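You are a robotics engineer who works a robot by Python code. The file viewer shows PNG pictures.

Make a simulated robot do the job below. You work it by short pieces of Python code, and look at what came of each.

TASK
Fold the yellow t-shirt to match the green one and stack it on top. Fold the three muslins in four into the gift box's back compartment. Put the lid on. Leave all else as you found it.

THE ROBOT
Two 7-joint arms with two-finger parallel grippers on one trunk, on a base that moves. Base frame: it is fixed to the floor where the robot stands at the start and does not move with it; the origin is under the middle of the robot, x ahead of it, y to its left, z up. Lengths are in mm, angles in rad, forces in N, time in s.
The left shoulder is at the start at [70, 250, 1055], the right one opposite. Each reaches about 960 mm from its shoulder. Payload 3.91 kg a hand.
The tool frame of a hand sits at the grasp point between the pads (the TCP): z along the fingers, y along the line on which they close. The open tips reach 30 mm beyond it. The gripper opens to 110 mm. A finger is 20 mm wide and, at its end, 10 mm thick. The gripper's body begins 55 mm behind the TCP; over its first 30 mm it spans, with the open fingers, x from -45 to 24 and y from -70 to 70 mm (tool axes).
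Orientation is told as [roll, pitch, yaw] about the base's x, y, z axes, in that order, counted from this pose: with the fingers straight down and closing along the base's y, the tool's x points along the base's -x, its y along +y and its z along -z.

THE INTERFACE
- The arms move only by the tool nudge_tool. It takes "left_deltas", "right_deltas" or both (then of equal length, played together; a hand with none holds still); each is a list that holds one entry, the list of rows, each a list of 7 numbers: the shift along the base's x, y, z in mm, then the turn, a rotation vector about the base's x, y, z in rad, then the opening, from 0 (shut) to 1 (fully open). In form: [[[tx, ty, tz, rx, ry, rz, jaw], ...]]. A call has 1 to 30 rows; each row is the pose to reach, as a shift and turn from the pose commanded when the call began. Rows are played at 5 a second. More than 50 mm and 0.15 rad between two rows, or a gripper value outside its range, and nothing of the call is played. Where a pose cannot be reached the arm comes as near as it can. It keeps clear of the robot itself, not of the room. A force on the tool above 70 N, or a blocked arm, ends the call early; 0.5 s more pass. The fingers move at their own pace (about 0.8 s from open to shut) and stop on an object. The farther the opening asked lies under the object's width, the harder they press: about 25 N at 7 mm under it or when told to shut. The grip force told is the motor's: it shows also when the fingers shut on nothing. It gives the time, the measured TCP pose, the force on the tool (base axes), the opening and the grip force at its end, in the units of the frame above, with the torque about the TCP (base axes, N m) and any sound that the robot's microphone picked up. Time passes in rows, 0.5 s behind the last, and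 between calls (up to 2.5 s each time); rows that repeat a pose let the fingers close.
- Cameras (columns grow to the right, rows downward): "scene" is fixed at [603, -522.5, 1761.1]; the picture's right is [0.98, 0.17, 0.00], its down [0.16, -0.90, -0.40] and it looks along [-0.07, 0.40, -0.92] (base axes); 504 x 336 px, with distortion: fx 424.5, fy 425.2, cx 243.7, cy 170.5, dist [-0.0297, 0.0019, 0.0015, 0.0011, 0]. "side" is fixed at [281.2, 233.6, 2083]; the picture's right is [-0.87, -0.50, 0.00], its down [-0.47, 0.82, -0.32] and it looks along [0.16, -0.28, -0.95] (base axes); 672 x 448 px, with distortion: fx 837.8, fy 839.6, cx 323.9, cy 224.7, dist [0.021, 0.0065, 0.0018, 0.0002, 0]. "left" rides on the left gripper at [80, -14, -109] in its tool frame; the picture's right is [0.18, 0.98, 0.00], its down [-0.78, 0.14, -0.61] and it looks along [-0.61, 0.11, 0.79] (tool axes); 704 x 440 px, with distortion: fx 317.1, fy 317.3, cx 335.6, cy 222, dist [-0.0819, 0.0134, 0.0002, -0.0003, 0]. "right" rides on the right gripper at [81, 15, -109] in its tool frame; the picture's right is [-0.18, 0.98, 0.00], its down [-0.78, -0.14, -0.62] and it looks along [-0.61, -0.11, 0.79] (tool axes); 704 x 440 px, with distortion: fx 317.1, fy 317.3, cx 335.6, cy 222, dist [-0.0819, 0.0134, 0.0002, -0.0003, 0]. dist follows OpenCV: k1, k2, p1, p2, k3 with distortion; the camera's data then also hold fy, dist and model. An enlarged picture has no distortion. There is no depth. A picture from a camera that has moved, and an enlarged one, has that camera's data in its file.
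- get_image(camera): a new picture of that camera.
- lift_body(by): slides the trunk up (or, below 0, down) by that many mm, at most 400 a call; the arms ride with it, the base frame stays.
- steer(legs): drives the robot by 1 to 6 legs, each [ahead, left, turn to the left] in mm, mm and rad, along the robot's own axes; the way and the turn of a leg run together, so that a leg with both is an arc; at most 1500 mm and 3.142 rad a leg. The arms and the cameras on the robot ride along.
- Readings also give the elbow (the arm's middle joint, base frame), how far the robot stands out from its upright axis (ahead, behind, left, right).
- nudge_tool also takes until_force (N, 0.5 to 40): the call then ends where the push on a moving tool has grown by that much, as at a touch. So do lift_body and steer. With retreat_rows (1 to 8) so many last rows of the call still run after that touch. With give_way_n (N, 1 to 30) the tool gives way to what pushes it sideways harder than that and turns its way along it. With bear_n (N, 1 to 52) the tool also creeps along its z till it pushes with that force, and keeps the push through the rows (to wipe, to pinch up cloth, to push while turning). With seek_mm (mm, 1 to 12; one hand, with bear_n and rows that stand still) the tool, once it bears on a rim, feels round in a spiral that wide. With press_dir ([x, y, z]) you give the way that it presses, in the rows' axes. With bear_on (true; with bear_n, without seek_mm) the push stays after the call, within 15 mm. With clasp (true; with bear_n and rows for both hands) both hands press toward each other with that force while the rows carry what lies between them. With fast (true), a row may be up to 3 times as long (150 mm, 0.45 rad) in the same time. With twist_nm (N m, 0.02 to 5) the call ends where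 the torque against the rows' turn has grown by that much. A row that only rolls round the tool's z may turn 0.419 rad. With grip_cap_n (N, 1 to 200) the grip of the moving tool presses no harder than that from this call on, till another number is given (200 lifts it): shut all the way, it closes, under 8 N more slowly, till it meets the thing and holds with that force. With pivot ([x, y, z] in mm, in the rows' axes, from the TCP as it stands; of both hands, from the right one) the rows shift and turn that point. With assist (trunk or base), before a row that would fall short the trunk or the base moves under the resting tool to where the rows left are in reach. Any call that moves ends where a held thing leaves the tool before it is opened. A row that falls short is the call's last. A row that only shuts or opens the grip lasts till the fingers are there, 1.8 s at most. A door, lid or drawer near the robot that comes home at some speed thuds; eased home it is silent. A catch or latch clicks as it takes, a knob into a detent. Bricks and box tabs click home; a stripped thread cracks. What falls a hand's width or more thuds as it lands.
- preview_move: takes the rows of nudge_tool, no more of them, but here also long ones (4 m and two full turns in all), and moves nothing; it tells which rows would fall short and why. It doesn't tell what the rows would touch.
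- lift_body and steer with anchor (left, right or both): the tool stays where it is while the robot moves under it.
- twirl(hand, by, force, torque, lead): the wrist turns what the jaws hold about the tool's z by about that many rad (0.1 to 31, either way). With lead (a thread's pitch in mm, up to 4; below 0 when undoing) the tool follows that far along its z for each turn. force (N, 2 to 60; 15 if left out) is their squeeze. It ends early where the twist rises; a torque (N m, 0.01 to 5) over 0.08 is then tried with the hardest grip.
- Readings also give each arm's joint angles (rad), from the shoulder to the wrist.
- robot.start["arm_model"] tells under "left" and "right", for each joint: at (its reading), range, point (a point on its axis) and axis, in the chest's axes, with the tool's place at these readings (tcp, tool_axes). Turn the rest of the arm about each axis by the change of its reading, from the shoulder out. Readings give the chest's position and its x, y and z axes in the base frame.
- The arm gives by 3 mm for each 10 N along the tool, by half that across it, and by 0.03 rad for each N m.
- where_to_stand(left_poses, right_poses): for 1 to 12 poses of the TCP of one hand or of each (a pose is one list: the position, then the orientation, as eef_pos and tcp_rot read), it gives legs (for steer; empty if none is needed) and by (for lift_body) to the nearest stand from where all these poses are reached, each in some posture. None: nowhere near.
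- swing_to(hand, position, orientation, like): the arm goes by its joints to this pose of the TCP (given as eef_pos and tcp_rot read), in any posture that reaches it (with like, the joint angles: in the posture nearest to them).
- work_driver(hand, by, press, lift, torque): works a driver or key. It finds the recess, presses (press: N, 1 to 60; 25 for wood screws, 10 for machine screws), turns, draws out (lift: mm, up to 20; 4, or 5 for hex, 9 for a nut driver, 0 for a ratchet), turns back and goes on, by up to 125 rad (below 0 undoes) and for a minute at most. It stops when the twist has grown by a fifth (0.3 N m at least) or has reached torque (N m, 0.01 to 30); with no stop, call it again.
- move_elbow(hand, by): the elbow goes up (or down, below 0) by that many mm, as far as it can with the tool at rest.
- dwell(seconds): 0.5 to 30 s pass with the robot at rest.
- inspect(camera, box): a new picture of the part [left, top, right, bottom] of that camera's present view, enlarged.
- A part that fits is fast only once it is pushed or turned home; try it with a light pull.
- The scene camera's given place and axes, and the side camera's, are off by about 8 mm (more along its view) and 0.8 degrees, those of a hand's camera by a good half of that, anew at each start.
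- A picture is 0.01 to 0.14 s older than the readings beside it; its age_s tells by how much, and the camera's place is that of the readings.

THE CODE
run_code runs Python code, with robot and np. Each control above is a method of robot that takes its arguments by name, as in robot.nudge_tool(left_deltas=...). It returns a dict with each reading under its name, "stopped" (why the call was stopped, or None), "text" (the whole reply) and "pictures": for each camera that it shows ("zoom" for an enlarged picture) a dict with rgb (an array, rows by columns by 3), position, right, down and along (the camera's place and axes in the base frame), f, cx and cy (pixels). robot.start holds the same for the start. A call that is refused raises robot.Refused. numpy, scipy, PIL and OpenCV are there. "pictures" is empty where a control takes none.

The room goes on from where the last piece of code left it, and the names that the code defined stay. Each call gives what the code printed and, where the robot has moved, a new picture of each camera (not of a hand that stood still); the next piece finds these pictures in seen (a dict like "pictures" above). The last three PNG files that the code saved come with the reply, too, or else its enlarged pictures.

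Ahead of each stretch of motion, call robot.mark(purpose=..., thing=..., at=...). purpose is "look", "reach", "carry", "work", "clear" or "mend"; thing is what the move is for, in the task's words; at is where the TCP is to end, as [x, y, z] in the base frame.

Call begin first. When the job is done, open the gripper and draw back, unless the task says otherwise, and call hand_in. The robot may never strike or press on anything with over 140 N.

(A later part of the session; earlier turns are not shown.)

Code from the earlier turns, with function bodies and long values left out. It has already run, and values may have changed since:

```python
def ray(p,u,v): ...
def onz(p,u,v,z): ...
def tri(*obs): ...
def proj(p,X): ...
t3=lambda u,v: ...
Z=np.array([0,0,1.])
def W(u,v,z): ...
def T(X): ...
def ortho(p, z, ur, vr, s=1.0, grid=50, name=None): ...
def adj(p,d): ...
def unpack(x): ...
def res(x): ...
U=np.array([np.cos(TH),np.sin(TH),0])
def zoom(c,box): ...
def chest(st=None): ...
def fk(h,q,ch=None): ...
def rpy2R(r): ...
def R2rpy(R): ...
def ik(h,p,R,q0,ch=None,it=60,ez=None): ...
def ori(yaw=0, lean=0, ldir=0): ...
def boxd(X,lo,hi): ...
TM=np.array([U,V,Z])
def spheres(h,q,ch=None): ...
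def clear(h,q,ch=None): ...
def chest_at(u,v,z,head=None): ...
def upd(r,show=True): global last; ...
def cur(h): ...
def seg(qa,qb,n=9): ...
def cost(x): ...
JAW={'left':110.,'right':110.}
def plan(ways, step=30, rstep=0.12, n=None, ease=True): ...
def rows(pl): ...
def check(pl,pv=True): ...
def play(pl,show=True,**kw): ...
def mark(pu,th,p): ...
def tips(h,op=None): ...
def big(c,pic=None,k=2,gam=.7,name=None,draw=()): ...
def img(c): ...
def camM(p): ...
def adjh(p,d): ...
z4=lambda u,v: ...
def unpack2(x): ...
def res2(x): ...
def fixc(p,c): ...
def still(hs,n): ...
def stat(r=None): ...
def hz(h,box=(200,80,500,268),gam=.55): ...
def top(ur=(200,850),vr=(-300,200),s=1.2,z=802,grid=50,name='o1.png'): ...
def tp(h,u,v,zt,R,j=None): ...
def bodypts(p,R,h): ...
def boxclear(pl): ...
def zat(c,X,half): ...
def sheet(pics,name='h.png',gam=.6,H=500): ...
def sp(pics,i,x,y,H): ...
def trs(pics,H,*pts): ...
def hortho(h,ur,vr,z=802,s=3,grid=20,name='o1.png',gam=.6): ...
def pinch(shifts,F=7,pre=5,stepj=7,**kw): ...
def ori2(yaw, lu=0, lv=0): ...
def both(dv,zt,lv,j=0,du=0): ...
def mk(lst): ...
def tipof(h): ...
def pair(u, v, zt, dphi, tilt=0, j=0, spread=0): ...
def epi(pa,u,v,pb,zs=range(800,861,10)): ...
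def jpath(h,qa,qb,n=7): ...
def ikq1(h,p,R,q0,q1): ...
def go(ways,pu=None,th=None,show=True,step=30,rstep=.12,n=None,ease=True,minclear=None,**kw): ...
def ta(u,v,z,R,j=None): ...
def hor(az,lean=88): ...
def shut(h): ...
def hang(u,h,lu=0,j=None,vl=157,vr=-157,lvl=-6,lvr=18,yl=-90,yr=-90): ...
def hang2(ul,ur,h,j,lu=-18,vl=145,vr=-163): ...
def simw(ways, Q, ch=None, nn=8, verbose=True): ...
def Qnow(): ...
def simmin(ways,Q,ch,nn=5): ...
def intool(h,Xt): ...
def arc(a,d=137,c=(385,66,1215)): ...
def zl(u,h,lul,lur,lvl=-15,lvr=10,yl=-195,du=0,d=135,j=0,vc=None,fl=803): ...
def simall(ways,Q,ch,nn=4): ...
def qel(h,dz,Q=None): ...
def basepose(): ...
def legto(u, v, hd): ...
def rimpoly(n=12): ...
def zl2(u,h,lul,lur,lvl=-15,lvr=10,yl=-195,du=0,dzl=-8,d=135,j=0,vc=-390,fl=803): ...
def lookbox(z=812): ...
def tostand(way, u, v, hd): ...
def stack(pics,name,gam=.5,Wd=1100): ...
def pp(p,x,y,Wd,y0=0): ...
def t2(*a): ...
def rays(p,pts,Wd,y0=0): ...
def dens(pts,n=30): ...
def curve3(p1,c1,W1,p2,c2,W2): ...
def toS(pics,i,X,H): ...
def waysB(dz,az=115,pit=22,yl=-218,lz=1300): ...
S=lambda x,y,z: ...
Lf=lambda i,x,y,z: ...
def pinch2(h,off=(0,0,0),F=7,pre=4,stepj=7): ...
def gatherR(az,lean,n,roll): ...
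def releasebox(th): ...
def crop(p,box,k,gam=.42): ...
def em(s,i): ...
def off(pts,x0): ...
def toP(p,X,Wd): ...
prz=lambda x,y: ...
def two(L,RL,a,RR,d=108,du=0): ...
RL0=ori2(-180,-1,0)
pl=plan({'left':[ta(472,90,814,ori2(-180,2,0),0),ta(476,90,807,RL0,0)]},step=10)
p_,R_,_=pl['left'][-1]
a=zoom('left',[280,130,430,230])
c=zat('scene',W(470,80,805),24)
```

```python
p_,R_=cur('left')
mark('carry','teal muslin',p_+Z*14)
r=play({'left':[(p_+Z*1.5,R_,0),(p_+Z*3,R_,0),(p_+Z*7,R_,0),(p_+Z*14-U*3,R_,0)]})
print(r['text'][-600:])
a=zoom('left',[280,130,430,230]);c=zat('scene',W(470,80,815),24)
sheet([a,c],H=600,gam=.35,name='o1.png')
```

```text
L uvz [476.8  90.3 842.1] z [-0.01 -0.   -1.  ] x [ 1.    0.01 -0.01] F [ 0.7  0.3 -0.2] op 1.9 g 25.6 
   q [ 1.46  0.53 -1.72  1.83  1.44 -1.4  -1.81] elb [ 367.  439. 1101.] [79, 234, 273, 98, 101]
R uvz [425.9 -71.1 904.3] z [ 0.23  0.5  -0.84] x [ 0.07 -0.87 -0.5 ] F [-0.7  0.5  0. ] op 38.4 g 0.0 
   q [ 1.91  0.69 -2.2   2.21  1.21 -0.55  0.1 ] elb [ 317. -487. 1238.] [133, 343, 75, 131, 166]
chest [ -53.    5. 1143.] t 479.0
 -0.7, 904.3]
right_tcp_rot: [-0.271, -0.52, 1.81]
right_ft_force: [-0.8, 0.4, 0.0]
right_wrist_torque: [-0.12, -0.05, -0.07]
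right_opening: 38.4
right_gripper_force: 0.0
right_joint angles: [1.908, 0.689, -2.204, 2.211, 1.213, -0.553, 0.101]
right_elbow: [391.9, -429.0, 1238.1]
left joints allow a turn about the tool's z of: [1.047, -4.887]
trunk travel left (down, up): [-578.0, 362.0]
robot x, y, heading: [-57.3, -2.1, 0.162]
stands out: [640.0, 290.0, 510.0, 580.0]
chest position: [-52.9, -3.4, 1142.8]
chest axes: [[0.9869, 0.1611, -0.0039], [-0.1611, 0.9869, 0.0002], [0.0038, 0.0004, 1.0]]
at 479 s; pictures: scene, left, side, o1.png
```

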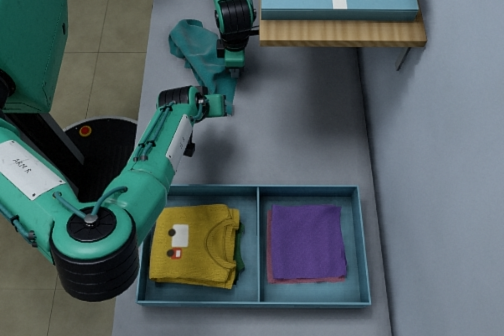

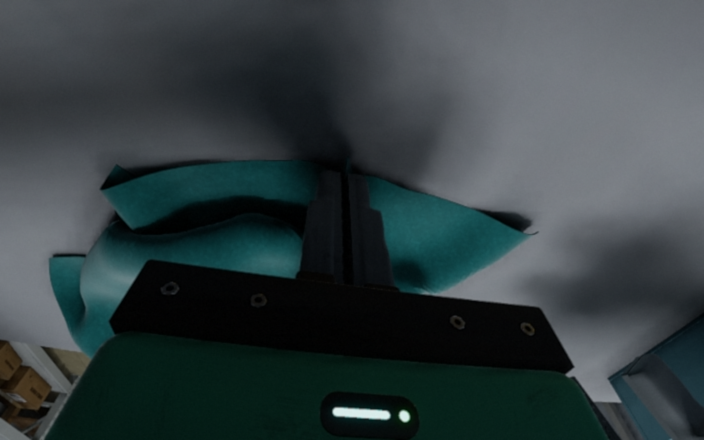

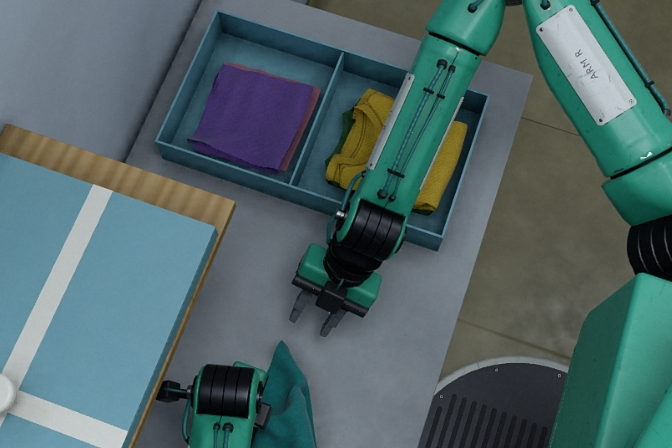

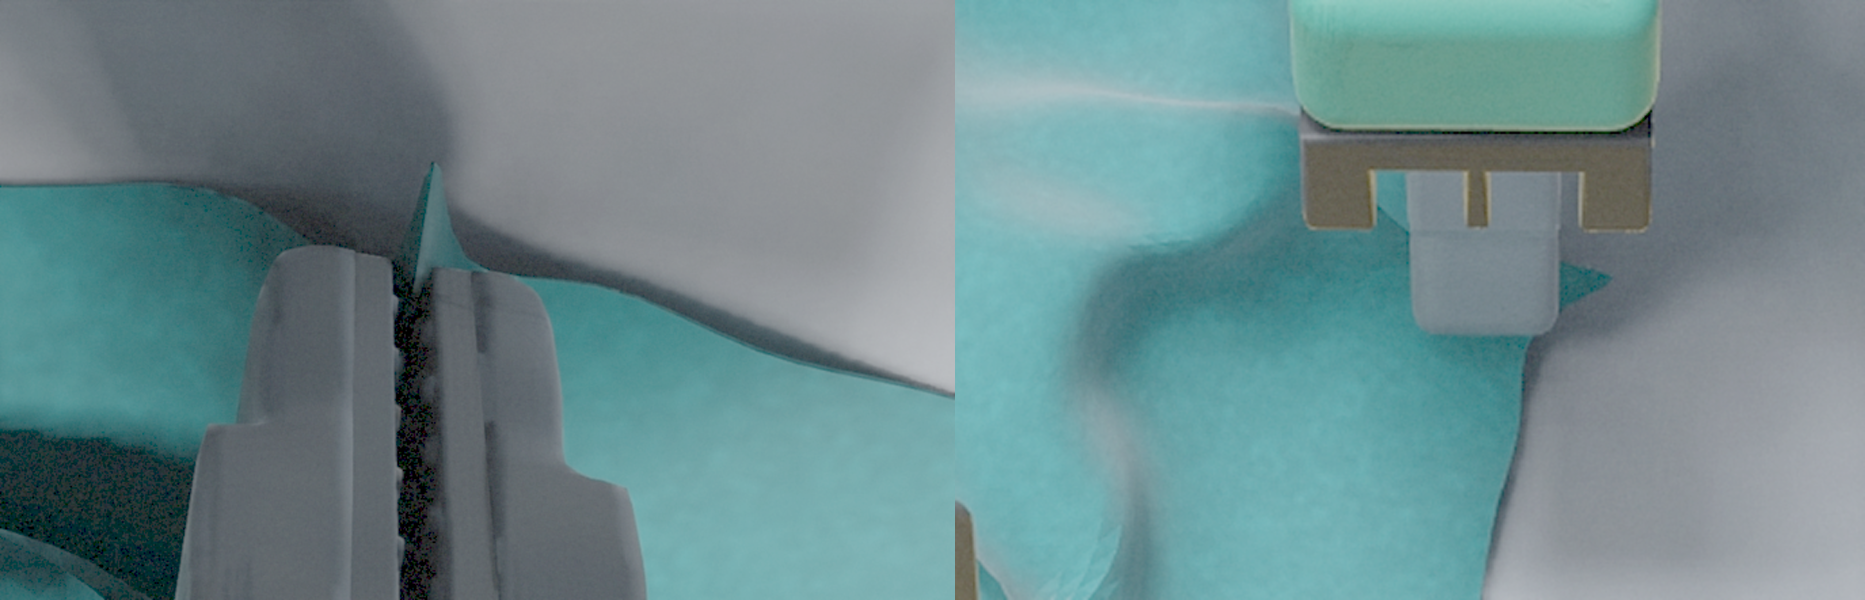

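```python
ways={'left':[ta(445,88,870,ori2(-183,5,0),0),ta(400,82,965,ori2(-195,10,-4),0),ta(382,68,1090,ori2(-215,8,-10),0),ta(385,50,1208,ori2(-230,6,-16),0)],
'right':[ta(425,-75,915,ori2(90,10,38),42),ta(410,-100,970,ori(88,50,84),44),ta(400,-118,1035,ori(86,60,86),48),ta(395,-125,1085,ori(86,67,86),54)]}
pl=plan(ways,step=26);t=check(pl);boxclear(pl)
if 'every' in t: mark('carry','teal muslin',pl['left'][-1][0]);play(pl)
ps=zat('scene',W(388,25,1120),55);pr=zoom('right',[230,0,490,260]);pl_=zoom('left',[230,40,430,200])
stack([ps],'o1.png',gam=.5,Wd=1400);stack([pr],'o2.png',gam=.5,Wd=1500);stack([pl_],'o3.png',gam=.5,Wd=1200)
```

```text
chk left 19 rows {'shelf': 49, 'wall': 239, 'box': 274, 'table': 105, 'lid': 57} err 0.0 q [ 1.94  0.56 -1.21  1.95  2.   -1.66 -2.49]
 chk right 19 rows {'shelf': 108, 'wall': 339, 'box': 73, 'table': 132, 'lid': 154} err 0.0 q [ 1.83  1.25 -1.78  2.22  2.56 -0.65 -1.02]
 arms apart 107
 pv: every row is in reach
 body left box 271.7 table 105.9
 body right box 76.0 table 127.0
L uvz [ 382.6   58.7 1235.8] z [ 0.1  -0.27 -0.96] x [ 0.63 -0.73  0.28] F [ 0.8  0.1 -0.4] op 1.9 g 25.8 
   q [ 1.94  0.56 -1.2   1.95  2.   -1.67 -2.48] elb [ 336.  452. 1274.] [144, 364, 512, 324, 128]
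R uvz [ 393.  -152.9 1095.8] z [ 0.07  0.92 -0.39] x [-0.03 -0.39 -0.92] F [-1.5  0.5  0. ] op 53.6 g 0.1 
   q [ 1.78  1.26 -1.72  2.23  2.52 -0.65 -0.98] elb [ 150. -620. 1169.] [119, 362, 168, 239, 162]
chest [ -53.    5. 1142.] t 483.9
at 484 s; pictures: scene, right, left, side, o1.png, o2.png, o3.png
```

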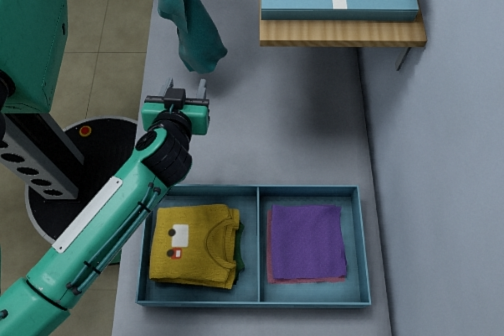

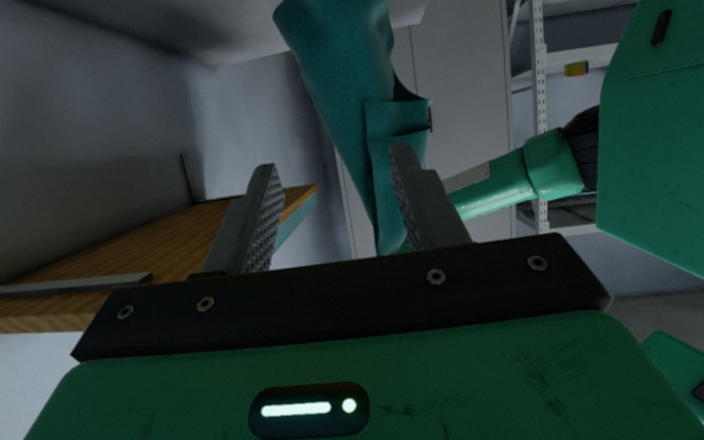

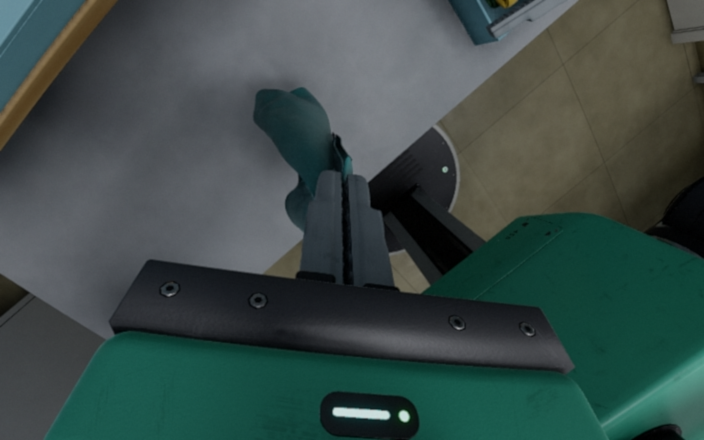

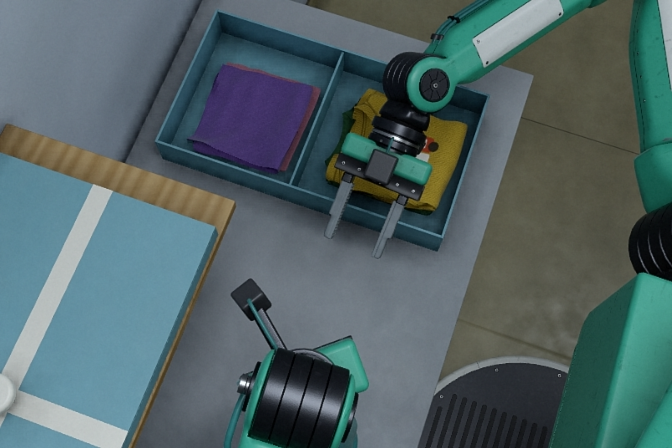

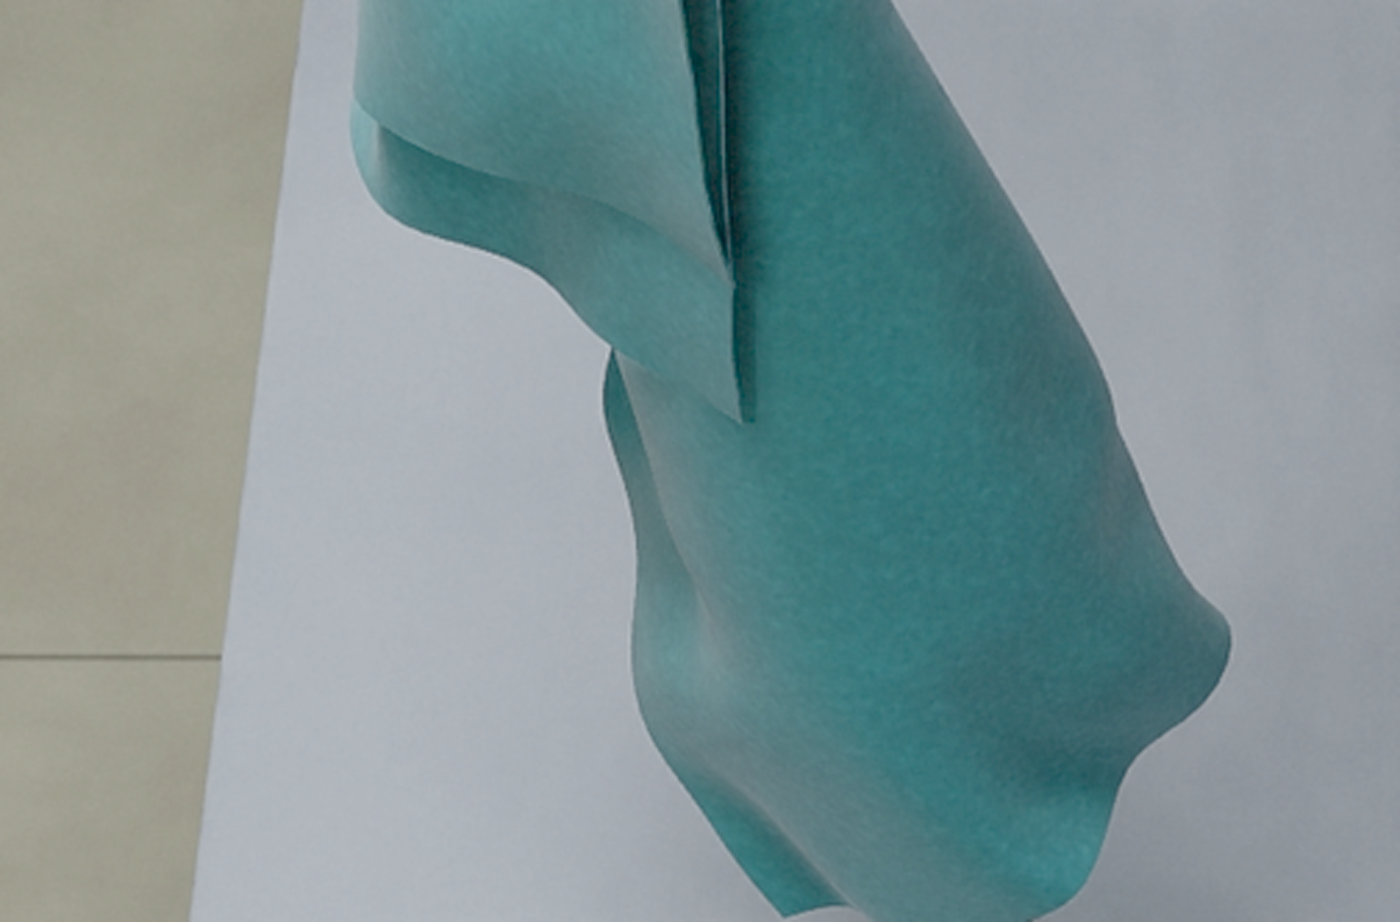

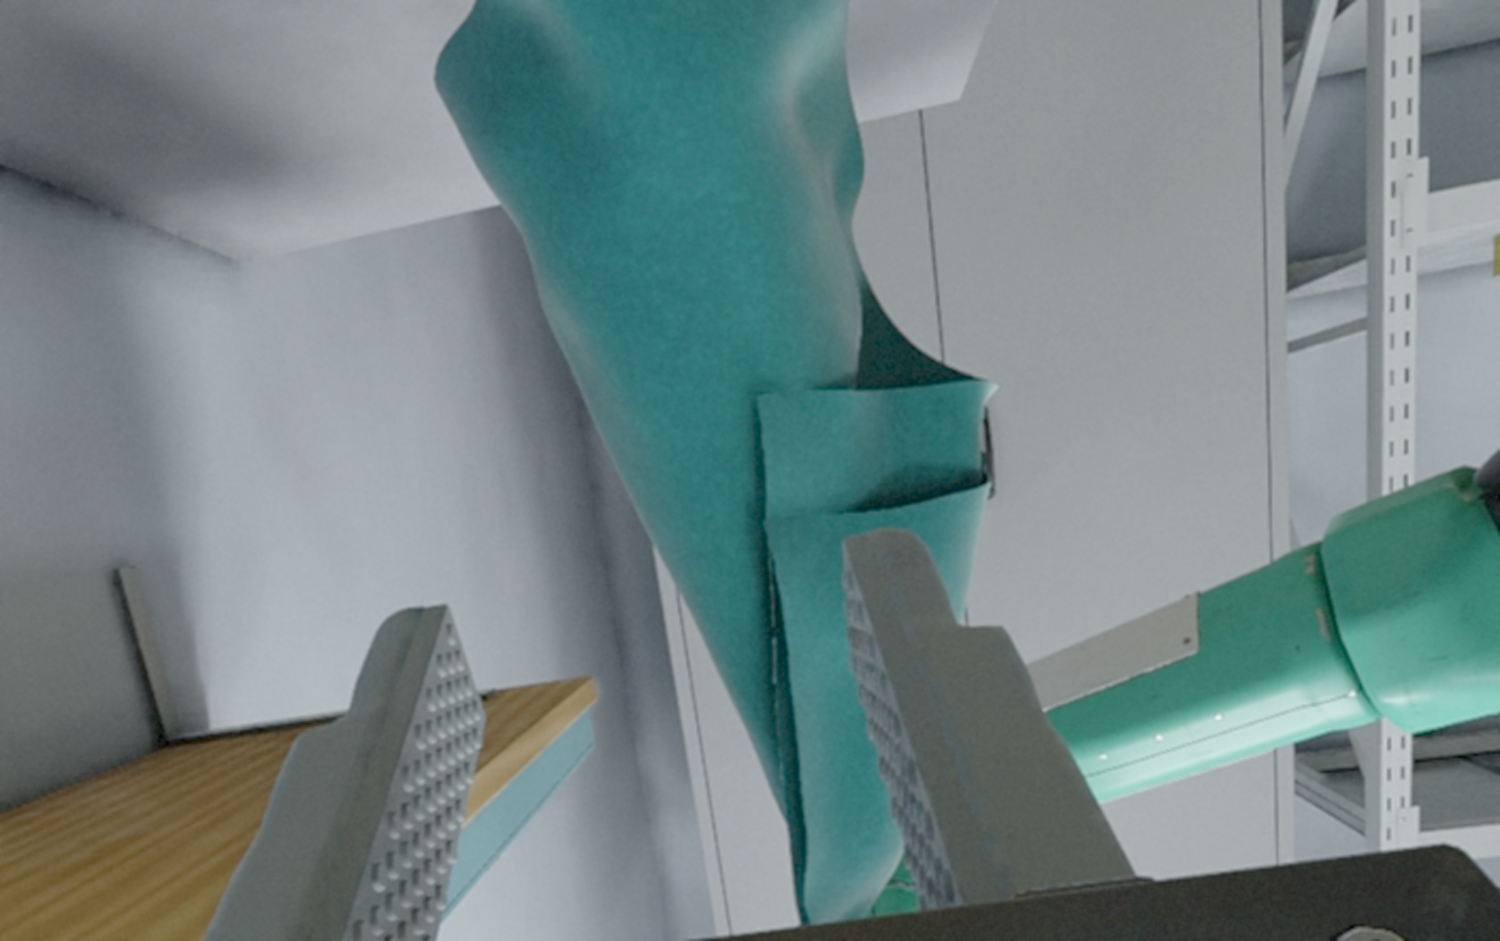

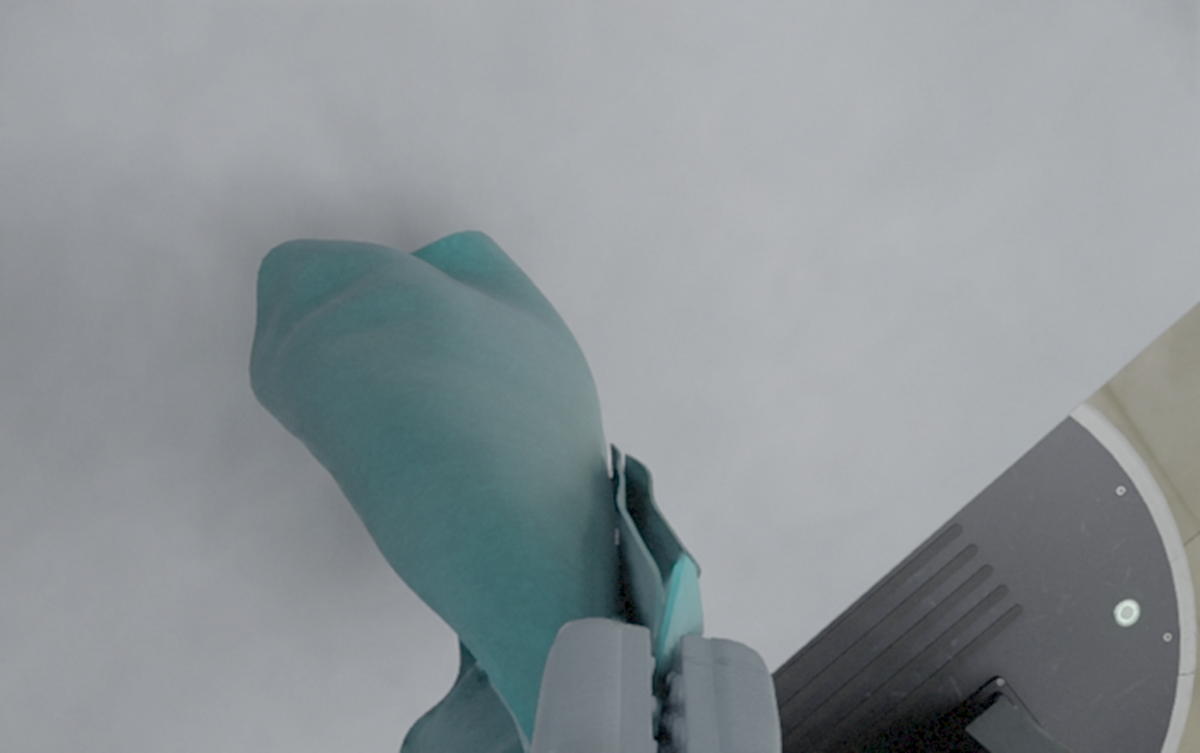

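```python
Lt=T(tipof('left'))
for nme,s_,r_,l_ in [('c1',(745,422),(758,397),(612,445)),('c2',(735,285),(766,520),(627,455))]:
    X,e=t2(pp(ps,*s_,1400),pp(pr,*r_,1500));X3,e3=t2(pp(ps,*s_,1400),pp(pr,*r_,1500),pp(pl_,*l_,1200));print(nme,X,e,round(np.linalg.norm(X-Lt),1),X3,e3,round(np.linalg.norm(X3-Lt),1))
print('bend1',t2(pp(ps,360,170,1400),pp(pr,997,383,1500)),'bend2',t2(pp(ps,354,100,1400),pp(pr,990,485,1500)))
a=zoom('left',[310,120,380,200]);b=zoom('right',[340,85,440,160]);c=zat('scene',W(385,45,1080),22)
sheet([a,b],H=600,gam=.45,name='o1.png');sheet([c],H=700,gam=.5,name='o2.png')
```

```text
c1 [ 383.    29.5 1042.4] [1.5, 1.5] 166.1 [ 381.4   30.4 1042.3] [3.1, 0.4, 3.1] 166.1
c2 [ 385.2   30.9 1073.7] [1.4, 1.4] 134.8 [ 383.8   30.5 1074.1] [2.9, 0.1, 2.9] 134.5
bend1 (array([ 313.1,   82.1, 1046.5]), [0.6, 0.6]) bend2 (array([ 319.1,   69.9, 1075.2]), [0.2, 0.2])
at 486 s; pictures: o1.png, o2.png
```

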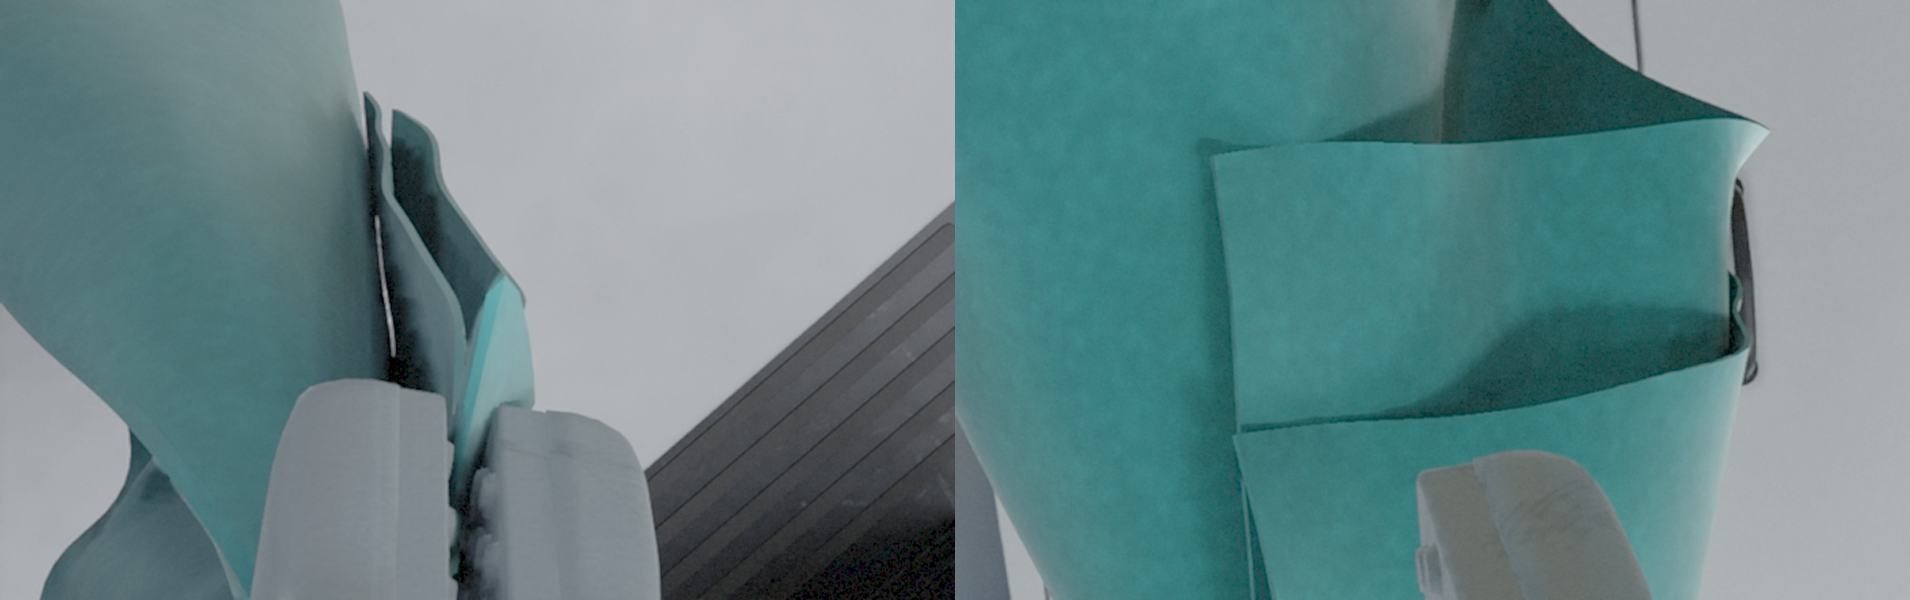

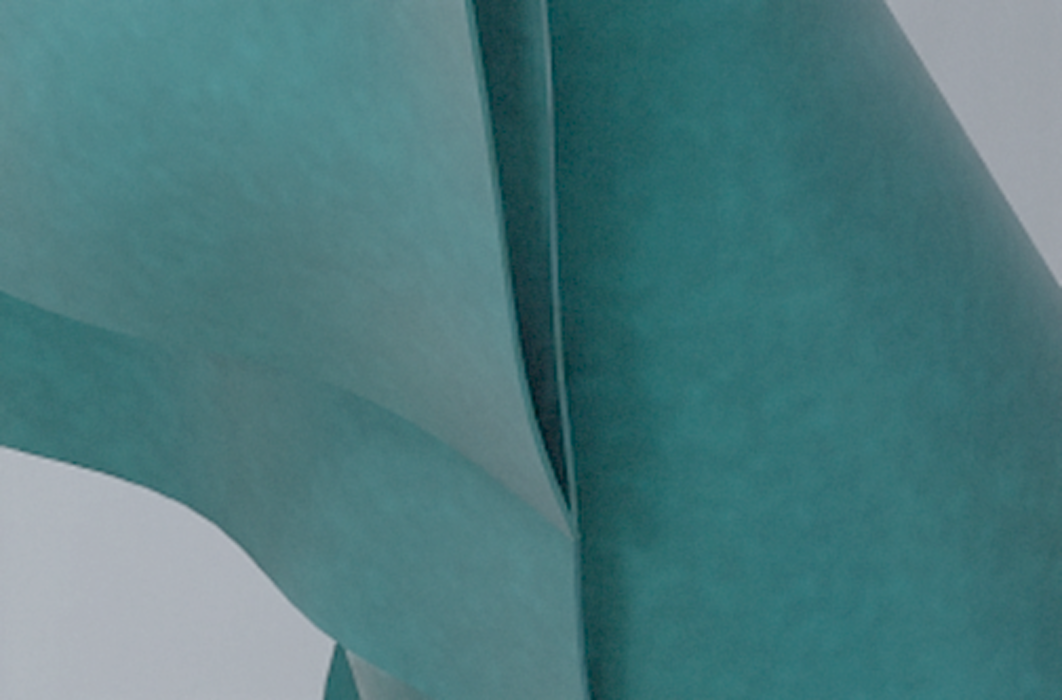

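```python
def ol(yaw,lean): return ori(yaw,lean,yaw+180)   # lean toward the camera (pleat apex) side
print(TM@ol(-230,17)[:,2],TM@cur('left')[1][:,2])
wl=[ta(385,55,1215,ol(-180,14),0),ta(388,60,1222,ol(-120,14),0),ta(395,68,1228,ol(-60,18),0),ta(405,78,1234,ol(-10,28),0),ta(412,85,1238,ol(38,40),0)]
pR,RR=cur('right')
wr=[(pR,RR,54),(pR,RR,54),ta(390,-120,1090,ori(82,66,82),48),ta(375,-100,1100,ori(75,64,75),42),ta(362,-75,1108,ori(70,62,70),36)]
ways={'left':wl,'right':wr}
pl=plan(ways,step=26,rstep=.14);t=check(pl);simw(ways,Qnow());
```

```text
[ 0.19 -0.22 -0.96] [ 0.1  -0.27 -0.96]
 chk left 38 rows {'shelf': 103, 'wall': 242, 'box': 482, 'table': 325, 'lid': 70} err 3.0 q [ 2.27  0.57 -1.9   1.54  2.84 -1.64  1.63]
 chk right 38 rows {'shelf': 117, 'wall': 359, 'box': 166, 'table': 237, 'lid': 160} err 0.0 q [ 2.19  1.14 -2.    2.47  1.75 -0.39  0.1 ]
 arms apart 209
 pv: left hand would fall short: row 13, 14, 15, 16, 17, 18, 19 (row 13: joint 6, 7 at its end (1 is at the shoulder); short by 4.0 mm and 2.409 rad; another posture of the arm reaches the last pose; with assist the robot looks for a place from which the rows are in reach)
0 l [151, 359, 486, 326, 133] e 0 elb [ 317.  416. 1347.] q [ 2.15  0.47 -1.4   1.93  1.97 -1.75 -1.61] apart 223
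0 r [117, 359, 166, 237, 160] e 0 elb [ 153. -620. 1169.] q [ 1.78  1.25 -1.72  2.22  2.53 -0.66 -0.99] apart 223
1 l [159, 364, 482, 329, 134] e 0 elb [ 297.  377. 1398.] q [ 2.3   0.36 -1.61  1.79  2.13 -1.83 -0.68] apart 215
1 r [117, 359, 166, 237, 160] e 0 elb [ 153. -620. 1169.] q [ 1.78  1.25 -1.72  2.22  2.53 -0.66 -0.99] apart 215
2 l [132, 331, 488, 329, 103] e 0 elb [ 279.  348. 1428.] q [ 2.41  0.28 -1.86  1.6   2.41 -1.87  0.15] apart 213
2 r [118, 360, 167, 238, 160] e 0 elb [ 147. -621. 1176.] q [ 1.84  1.26 -1.76  2.28  2.42 -0.59 -0.83] apart 213
3 l [122, 263, 489, 329, 91] e 0 elb [ 273.  347. 1433.] q [ 2.44  0.28 -2.09  1.45  2.75 -1.87  0.79] apart 208
3 r [122, 373, 177, 248, 161] e 0 elb [ 149. -617. 1201.] q [ 2.02  1.24 -1.88  2.39  2.12 -0.46 -0.41] apart 208
4 l [103, 243, 499, 329, 70] e 1 elb [ 285.  452. 1361.] q [ 2.27  0.57 -1.9   1.54  2.84 -1.64  1.63] apart 225
4 r [130, 397, 192, 263, 161] e 0 elb [ 164. -603. 1242.] q [ 2.2   1.14 -2.    2.47  1.76 -0.39  0.1 ] apart 225
at 486 s; pictures: scene, side
```

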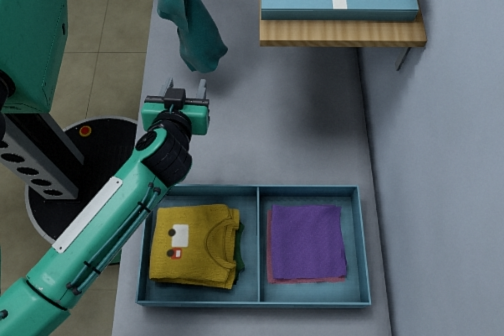

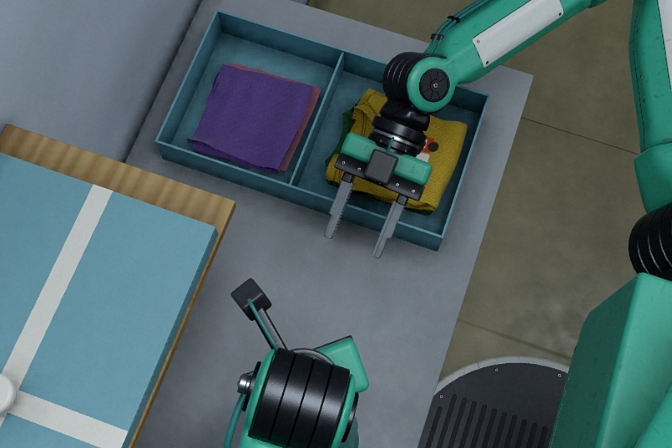

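```python
for L,yw,ln in [((390,10,1225),-245,38),((390,-10,1225),-250,40),((380,-20,1225),-255,42)]:
    ways={'left':[ta(*L,ol(yw,ln),0)],'right':[ta(410,L[1]-135,1085,ori(100,68,100),40)]}
    simw(ways,Qnow())
    Q=simw({'left':ways['left'],'right':[ways['right'][0]]},Qnow(),verbose=False)
    simw({'left':ways['left'],'right':[ta(392,L[1]-35,1070,ori(105,72,105),30)]},Q)
```

```text
0 l [131, 369, 506, 317, 128] e 0 elb [ 337.  468. 1241.] q [ 1.84  0.61 -1.1   2.07  1.8  -1.39 -2.68] apart 259
0 r [86, 321, 164, 235, 133] e 0 elb [ 197. -600. 1163.] q [ 1.69  1.14 -1.65  2.03  2.71 -0.92 -1.25] apart 259
0 l [131, 387, 506, 317, 128] e 0 elb [ 337.  468. 1241.] q [ 1.84  0.61 -1.1   2.07  1.8  -1.39 -2.68] apart 214
0 r [45, 323, 148, 208, 71] e 0 elb [ 269. -552. 1153.] q [ 1.62  0.92 -1.64  2.05  2.73 -0.74 -1.28] apart 214
0 l [118, 369, 497, 314, 115] e 0 elb [ 347.  457. 1232.] q [ 1.81  0.58 -1.08  2.05  1.8  -1.35 -2.75] apart 260
0 r [104, 321, 164, 235, 152] e 0 elb [ 183. -607. 1162.] q [ 1.69  1.18 -1.65  2.02  2.72 -0.97 -1.27] apart 260
0 l [118, 381, 497, 314, 115] e 0 elb [ 347.  457. 1232.] q [ 1.81  0.58 -1.08  2.05  1.8  -1.35 -2.75] apart 218
0 r [48, 323, 144, 208, 80] e 0 elb [ 255. -564. 1153.] q [ 1.62  0.97 -1.64  2.05  2.74 -0.78 -1.3 ] apart 218
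0 l [111, 371, 494, 311, 110] e 0 elb [ 352.  453. 1222.] q [ 1.77  0.57 -1.06  2.06  1.82 -1.32 -2.82] apart 261
0 r [113, 321, 164, 235, 160] e 0 elb [ 176. -610. 1161.] q [ 1.69  1.19 -1.65  2.01  2.72 -0.99 -1.29] apart 261
0 l [111, 385, 494, 311, 110] e 0 elb [ 352.  453. 1222.] q [ 1.77  0.57 -1.06  2.06  1.82 -1.32 -2.82] apart 224
0 r [51, 323, 141, 208, 87] e 0 elb [ 247. -570. 1153.] q [ 1.62  0.99 -1.65  2.05  2.75 -0.81 -1.32] apart 224
at 486 s; pictures: none, as the robot has not moved
```

```python
go({'left':[ta(385,12,1222,ol(-248,40),0)],'right':[ta(400,-135,1080,ori(96,68,96),48)]},'mend','teal muslin',step=14,rstep=.08)
ps=zat('scene',W(388,0,1110),50);pr=zoom('right',[230,0,490,260]);pl_=zoom('left',[250,0,450,200])
stack([ps],'o1.png',gam=.5,Wd=1400);stack([pr],'o2.png',gam=.5,Wd=1500);stack([pl_],'o3.png',gam=.5,Wd=1200)
```

```text
chk left 8 rows {'shelf': 129, 'wall': 363, 'box': 506, 'table': 314, 'lid': 124} err 0.0 q [ 1.8   0.64 -1.07  2.1   1.81 -1.35 -2.73]
 chk right 8 rows {'shelf': 107, 'wall': 338, 'box': 159, 'table': 230, 'lid': 153} err 0.0 q [ 1.7   1.2  -1.67  2.1   2.68 -0.86 -1.21]
 arms apart 259
 pv: every row is in reach
L uvz [ 377.4   29.5 1244.9] z [ 0.24 -0.6  -0.76] x [ 0.28 -0.71  0.65] F [ 0.8 -0.6 -0.7] op 1.9 g 25.6 
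   q [ 1.81  0.64 -1.07  2.11  1.8  -1.35 -2.72] elb [ 335.  478. 1231.] [130, 394, 506, 316, 130]
R uvz [ 402.4 -162.4 1091.9] z [-0.1   0.92 -0.38] x [ 0.04 -0.38 -0.93] F [-1.7  0.4  0.3] op 47.5 g 0.1 
   q [ 1.7   1.21 -1.65  2.11  2.66 -0.86 -1.2 ] elb [ 169. -612. 1162.] [108, 341, 163, 234, 153]
chest [ -53.    5. 1144.] t 487.7
at 488 s; pictures: scene, right, left, side, o1.png, o2.png, o3.png
```

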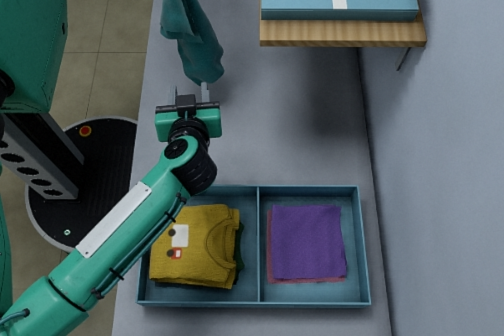

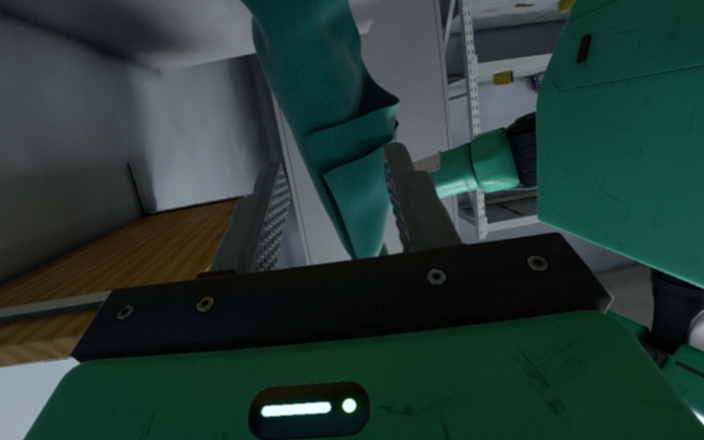

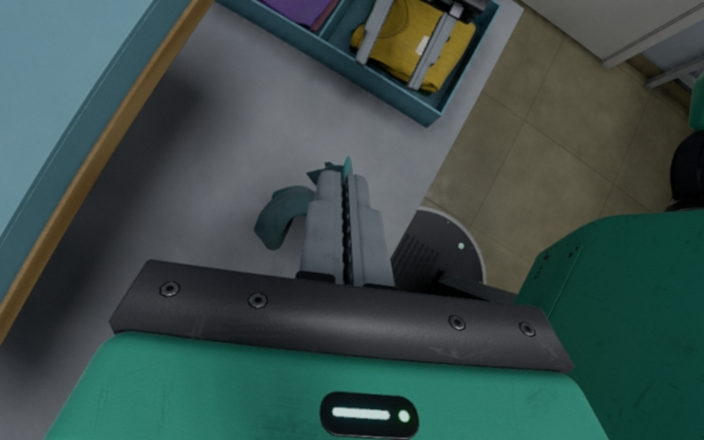

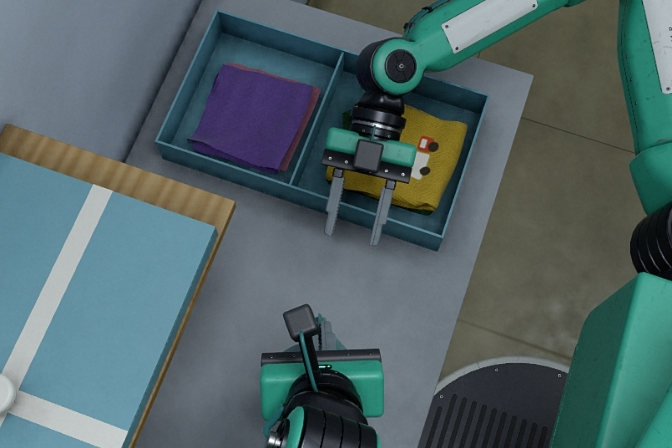

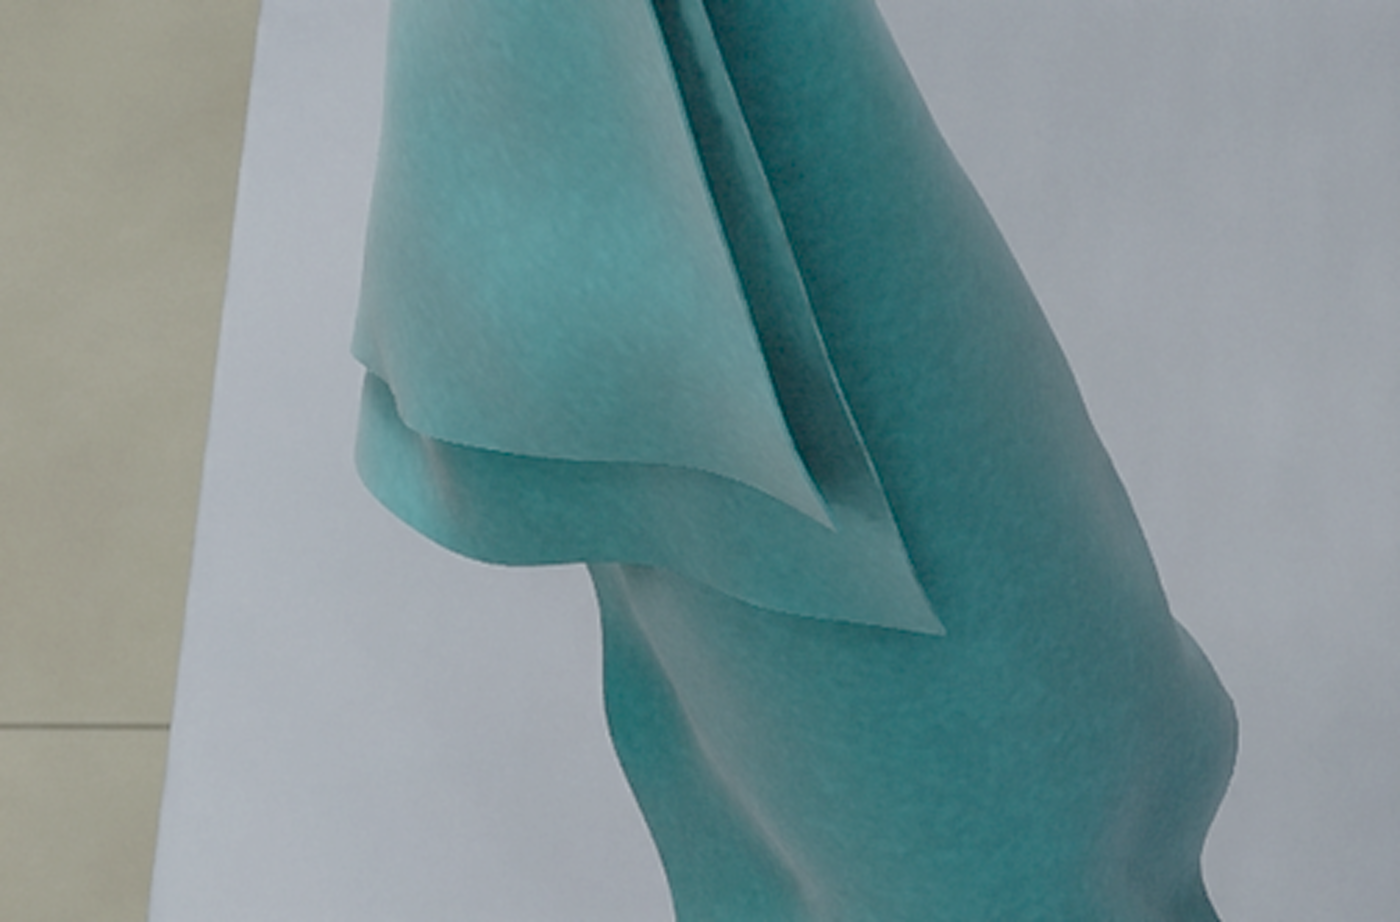

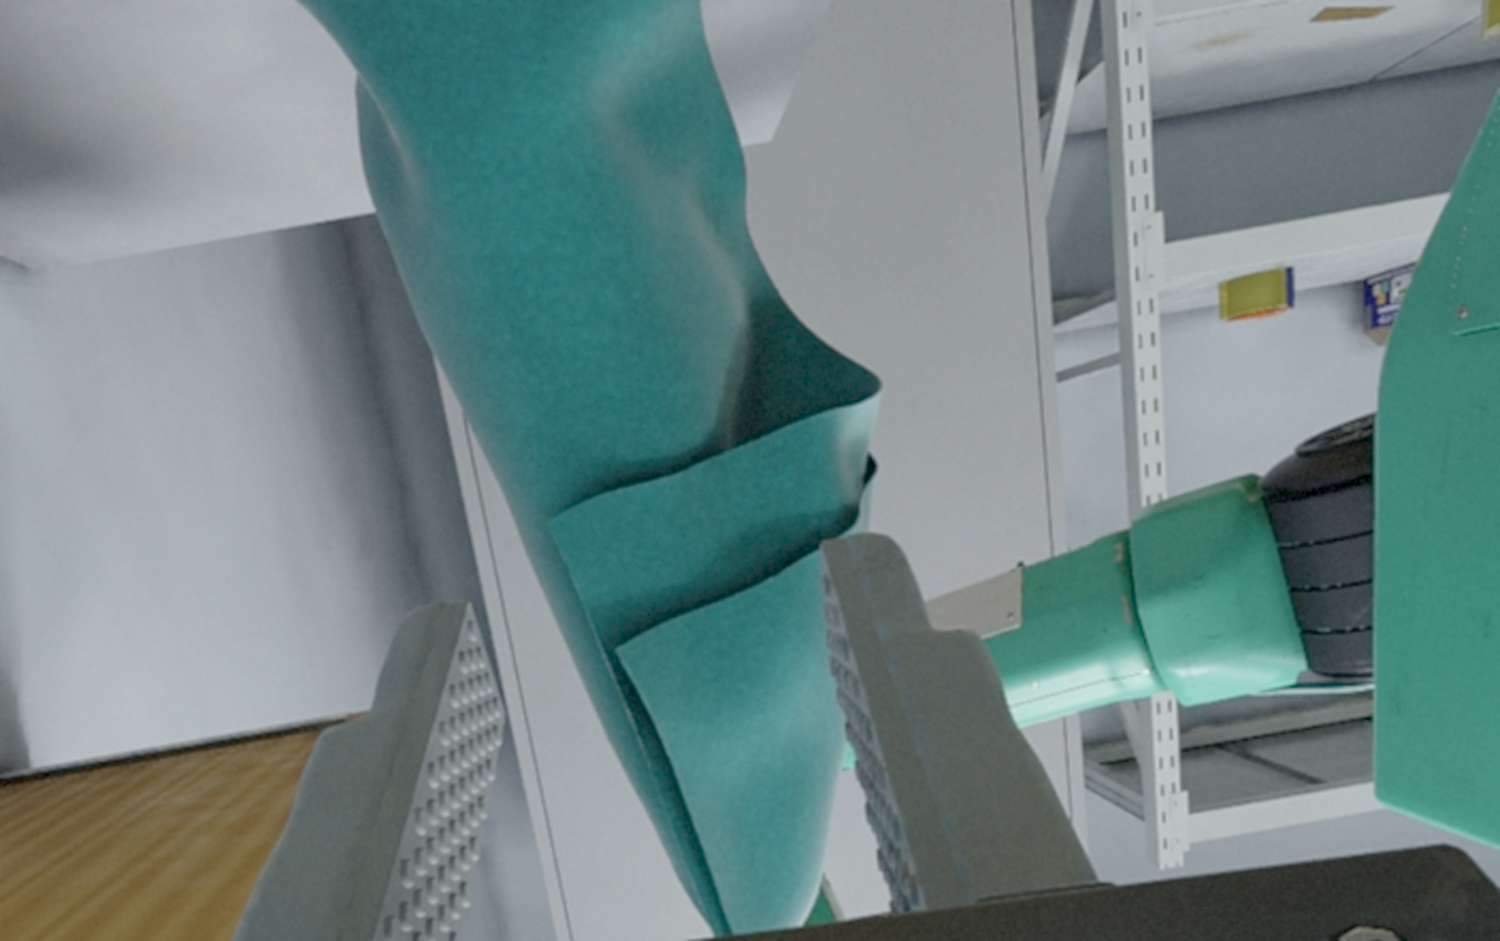

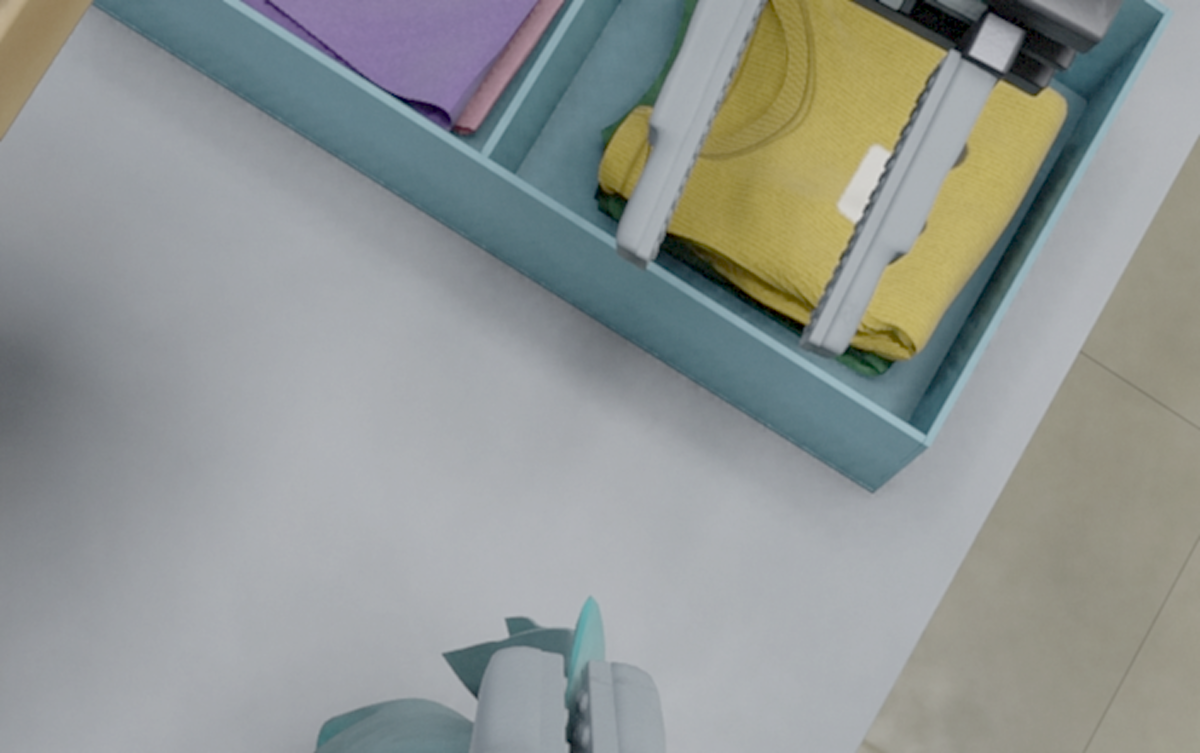

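```python
Lt=T(tipof('left'))
for nme,s_,r_,l_ in [('c1',(945,632),(550,522),(443,654)),('c2',(835,528),(616,650),(505,618))]:
    X,e=t2(pp(ps,*s_,1400),pp(pr,*r_,1500));X3,e3=t2(pp(ps,*s_,1400),pp(pr,*r_,1500),pp(pl_,*l_,1200));print(nme,X,e,round(np.linalg.norm(X-Lt),1),X3,e3,round(np.linalg.norm(X3-Lt),1))
s2s=[(835,528),(790,500),(740,478),(680,465),(600,461),(500,450),(430,436),(400,415)];s2r=[(616,650),(660,622),(710,603),(760,582),(820,550),(855,525),(862,480)]
s1s=[(945,632),(860,620),(770,606),(700,582),(640,565),(520,566),(440,548),(380,500),(357,460)];s1r=[(550,522),(600,492),(660,476),(720,452),(790,425),(850,404),(878,392)]
for nme,a_,b_ in [('side2',s2s,s2r),('side1',s1s,s1r),('top2',[(835,528),(795,440),(750,310),(700,170),(645,0)],[(616,650),(655,725),(690,810),(715,900),(725,935)]),('top1',[(945,632),(900,530),(860,430),(800,270),(745,110),(705,0)],[(550,522),(580,590),(612,660),(650,755),(685,840),(718,930)])]:
    print(nme,[(X.round().astype(int).tolist(),round(e,1)) for X,e in curve3(ps,a_,1400,pr,b_,1500)])
```

```text
c1 [ 417.9  -20.6 1063. ] [1.5, 1.5] 165.6 [ 416.9  -17.2 1061.5] [2.8, 1.7, 2.3] 166.2
c2 [ 406.6  -28.7 1094.6] [0.2, 0.2] 135.4 [ 405.5  -27.2 1094. ] [1.3, 1.2, 2.1] 135.4
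side2 [([407, -29, 1095], np.float64(0.3)), ([400, -21, 1092], np.float64(0.1)), ([392, -16, 1090], np.float64(0.1)), ([383, -12, 1089], np.float64(0.0)), ([370, -10, 1087], np.float64(0.0)), ([354, -4, 1083], np.float64(0.1)), ([343, 2, 1079], np.float64(0.1)), ([337, 11, 1074], np.float64(0.0))]
side1 [([419, -21, 1063], np.float64(2.9)), ([406, -15, 1059], np.float64(0.0)), ([392, -11, 1057], np.float64(0.0)), ([381, -5, 1055], np.float64(0.0)), ([371, 0, 1053], np.float64(0.0)), ([352, 3, 1050], np.float64(0.0)), ([338, 8, 1048], np.float64(0.1)), ([328, 20, 1045], np.float64(0.1)), ([323, 29, 1044], np.float64(0.6))]
top2 [([407, -29, 1095], np.float64(0.3)), ([402, -24, 1108], np.float64(0.0)), ([398, -18, 1126], np.float64(0.0)), ([394, -16, 1151], np.float64(0.0)), ([390, -12, 1178], np.float64(1.6))]
top1 [([419, -21, 1063], np.float64(2.9)), ([414, -13, 1077], np.float64(0.0)), ([409, -10, 1094], np.float64(0.0)), ([404, -6, 1122], np.float64(0.0)), ([399, -1, 1147], np.float64(0.0)), ([395, 1, 1165], np.float64(0.0))]
at 488 s; pictures: none, as the robot has not moved
```

```python
az=108;Rc=ori(az,68,az);f=TM@Rc[:,2];cdir=np.array([np.sin(np.radians(az)),-np.cos(np.radians(az)),0])
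E=np.array([402,-24,1110.])
go({'right':[ta(*(E-f*55),Rc,32),ta(*(E-f*8-cdir*2),Rc,22)]},'reach','teal muslin',step=18)
pr3=zoom('right',[240,40,440,240]);ps3=zat('scene',W(400,-20,1105),36);sheet([pr3,ps3],H=620,gam=.5,name='o1.png')
```

```text
chk right 9 rows {'shelf': 21, 'wall': 289, 'box': 169, 'table': 240, 'lid': 44} err 0.0 q [ 1.72  0.89 -1.61  1.98  2.72 -0.88 -1.19]
 arms apart 194
 pv: every row is in reach
L uvz [ 377.6   30.2 1245. ] z [ 0.24 -0.6  -0.76] x [ 0.28 -0.71  0.65] F [ 0.6  0.2 -0.5] op 1.9 g 25.0 
   q [ 1.81  0.64 -1.07  2.11  1.81 -1.35 -2.72] elb [ 333.  478. 1232.] [131, 393, 507, 315, 131]
R uvz [ 411.5  -57.5 1123.4] z [-0.29  0.88 -0.37] x [ 0.11 -0.35 -0.93] F [-1.3  0.3  0.2] op 20.9 g 0.0 
   q [ 1.51  0.88 -1.36  1.99  2.55 -0.94 -1.03] elb [ 280. -542. 1132.] [29, 307, 192, 261, 46]
chest [ -53.    5. 1142.] t 491.6
at 492 s; pictures: scene, right, side, o1.png
```

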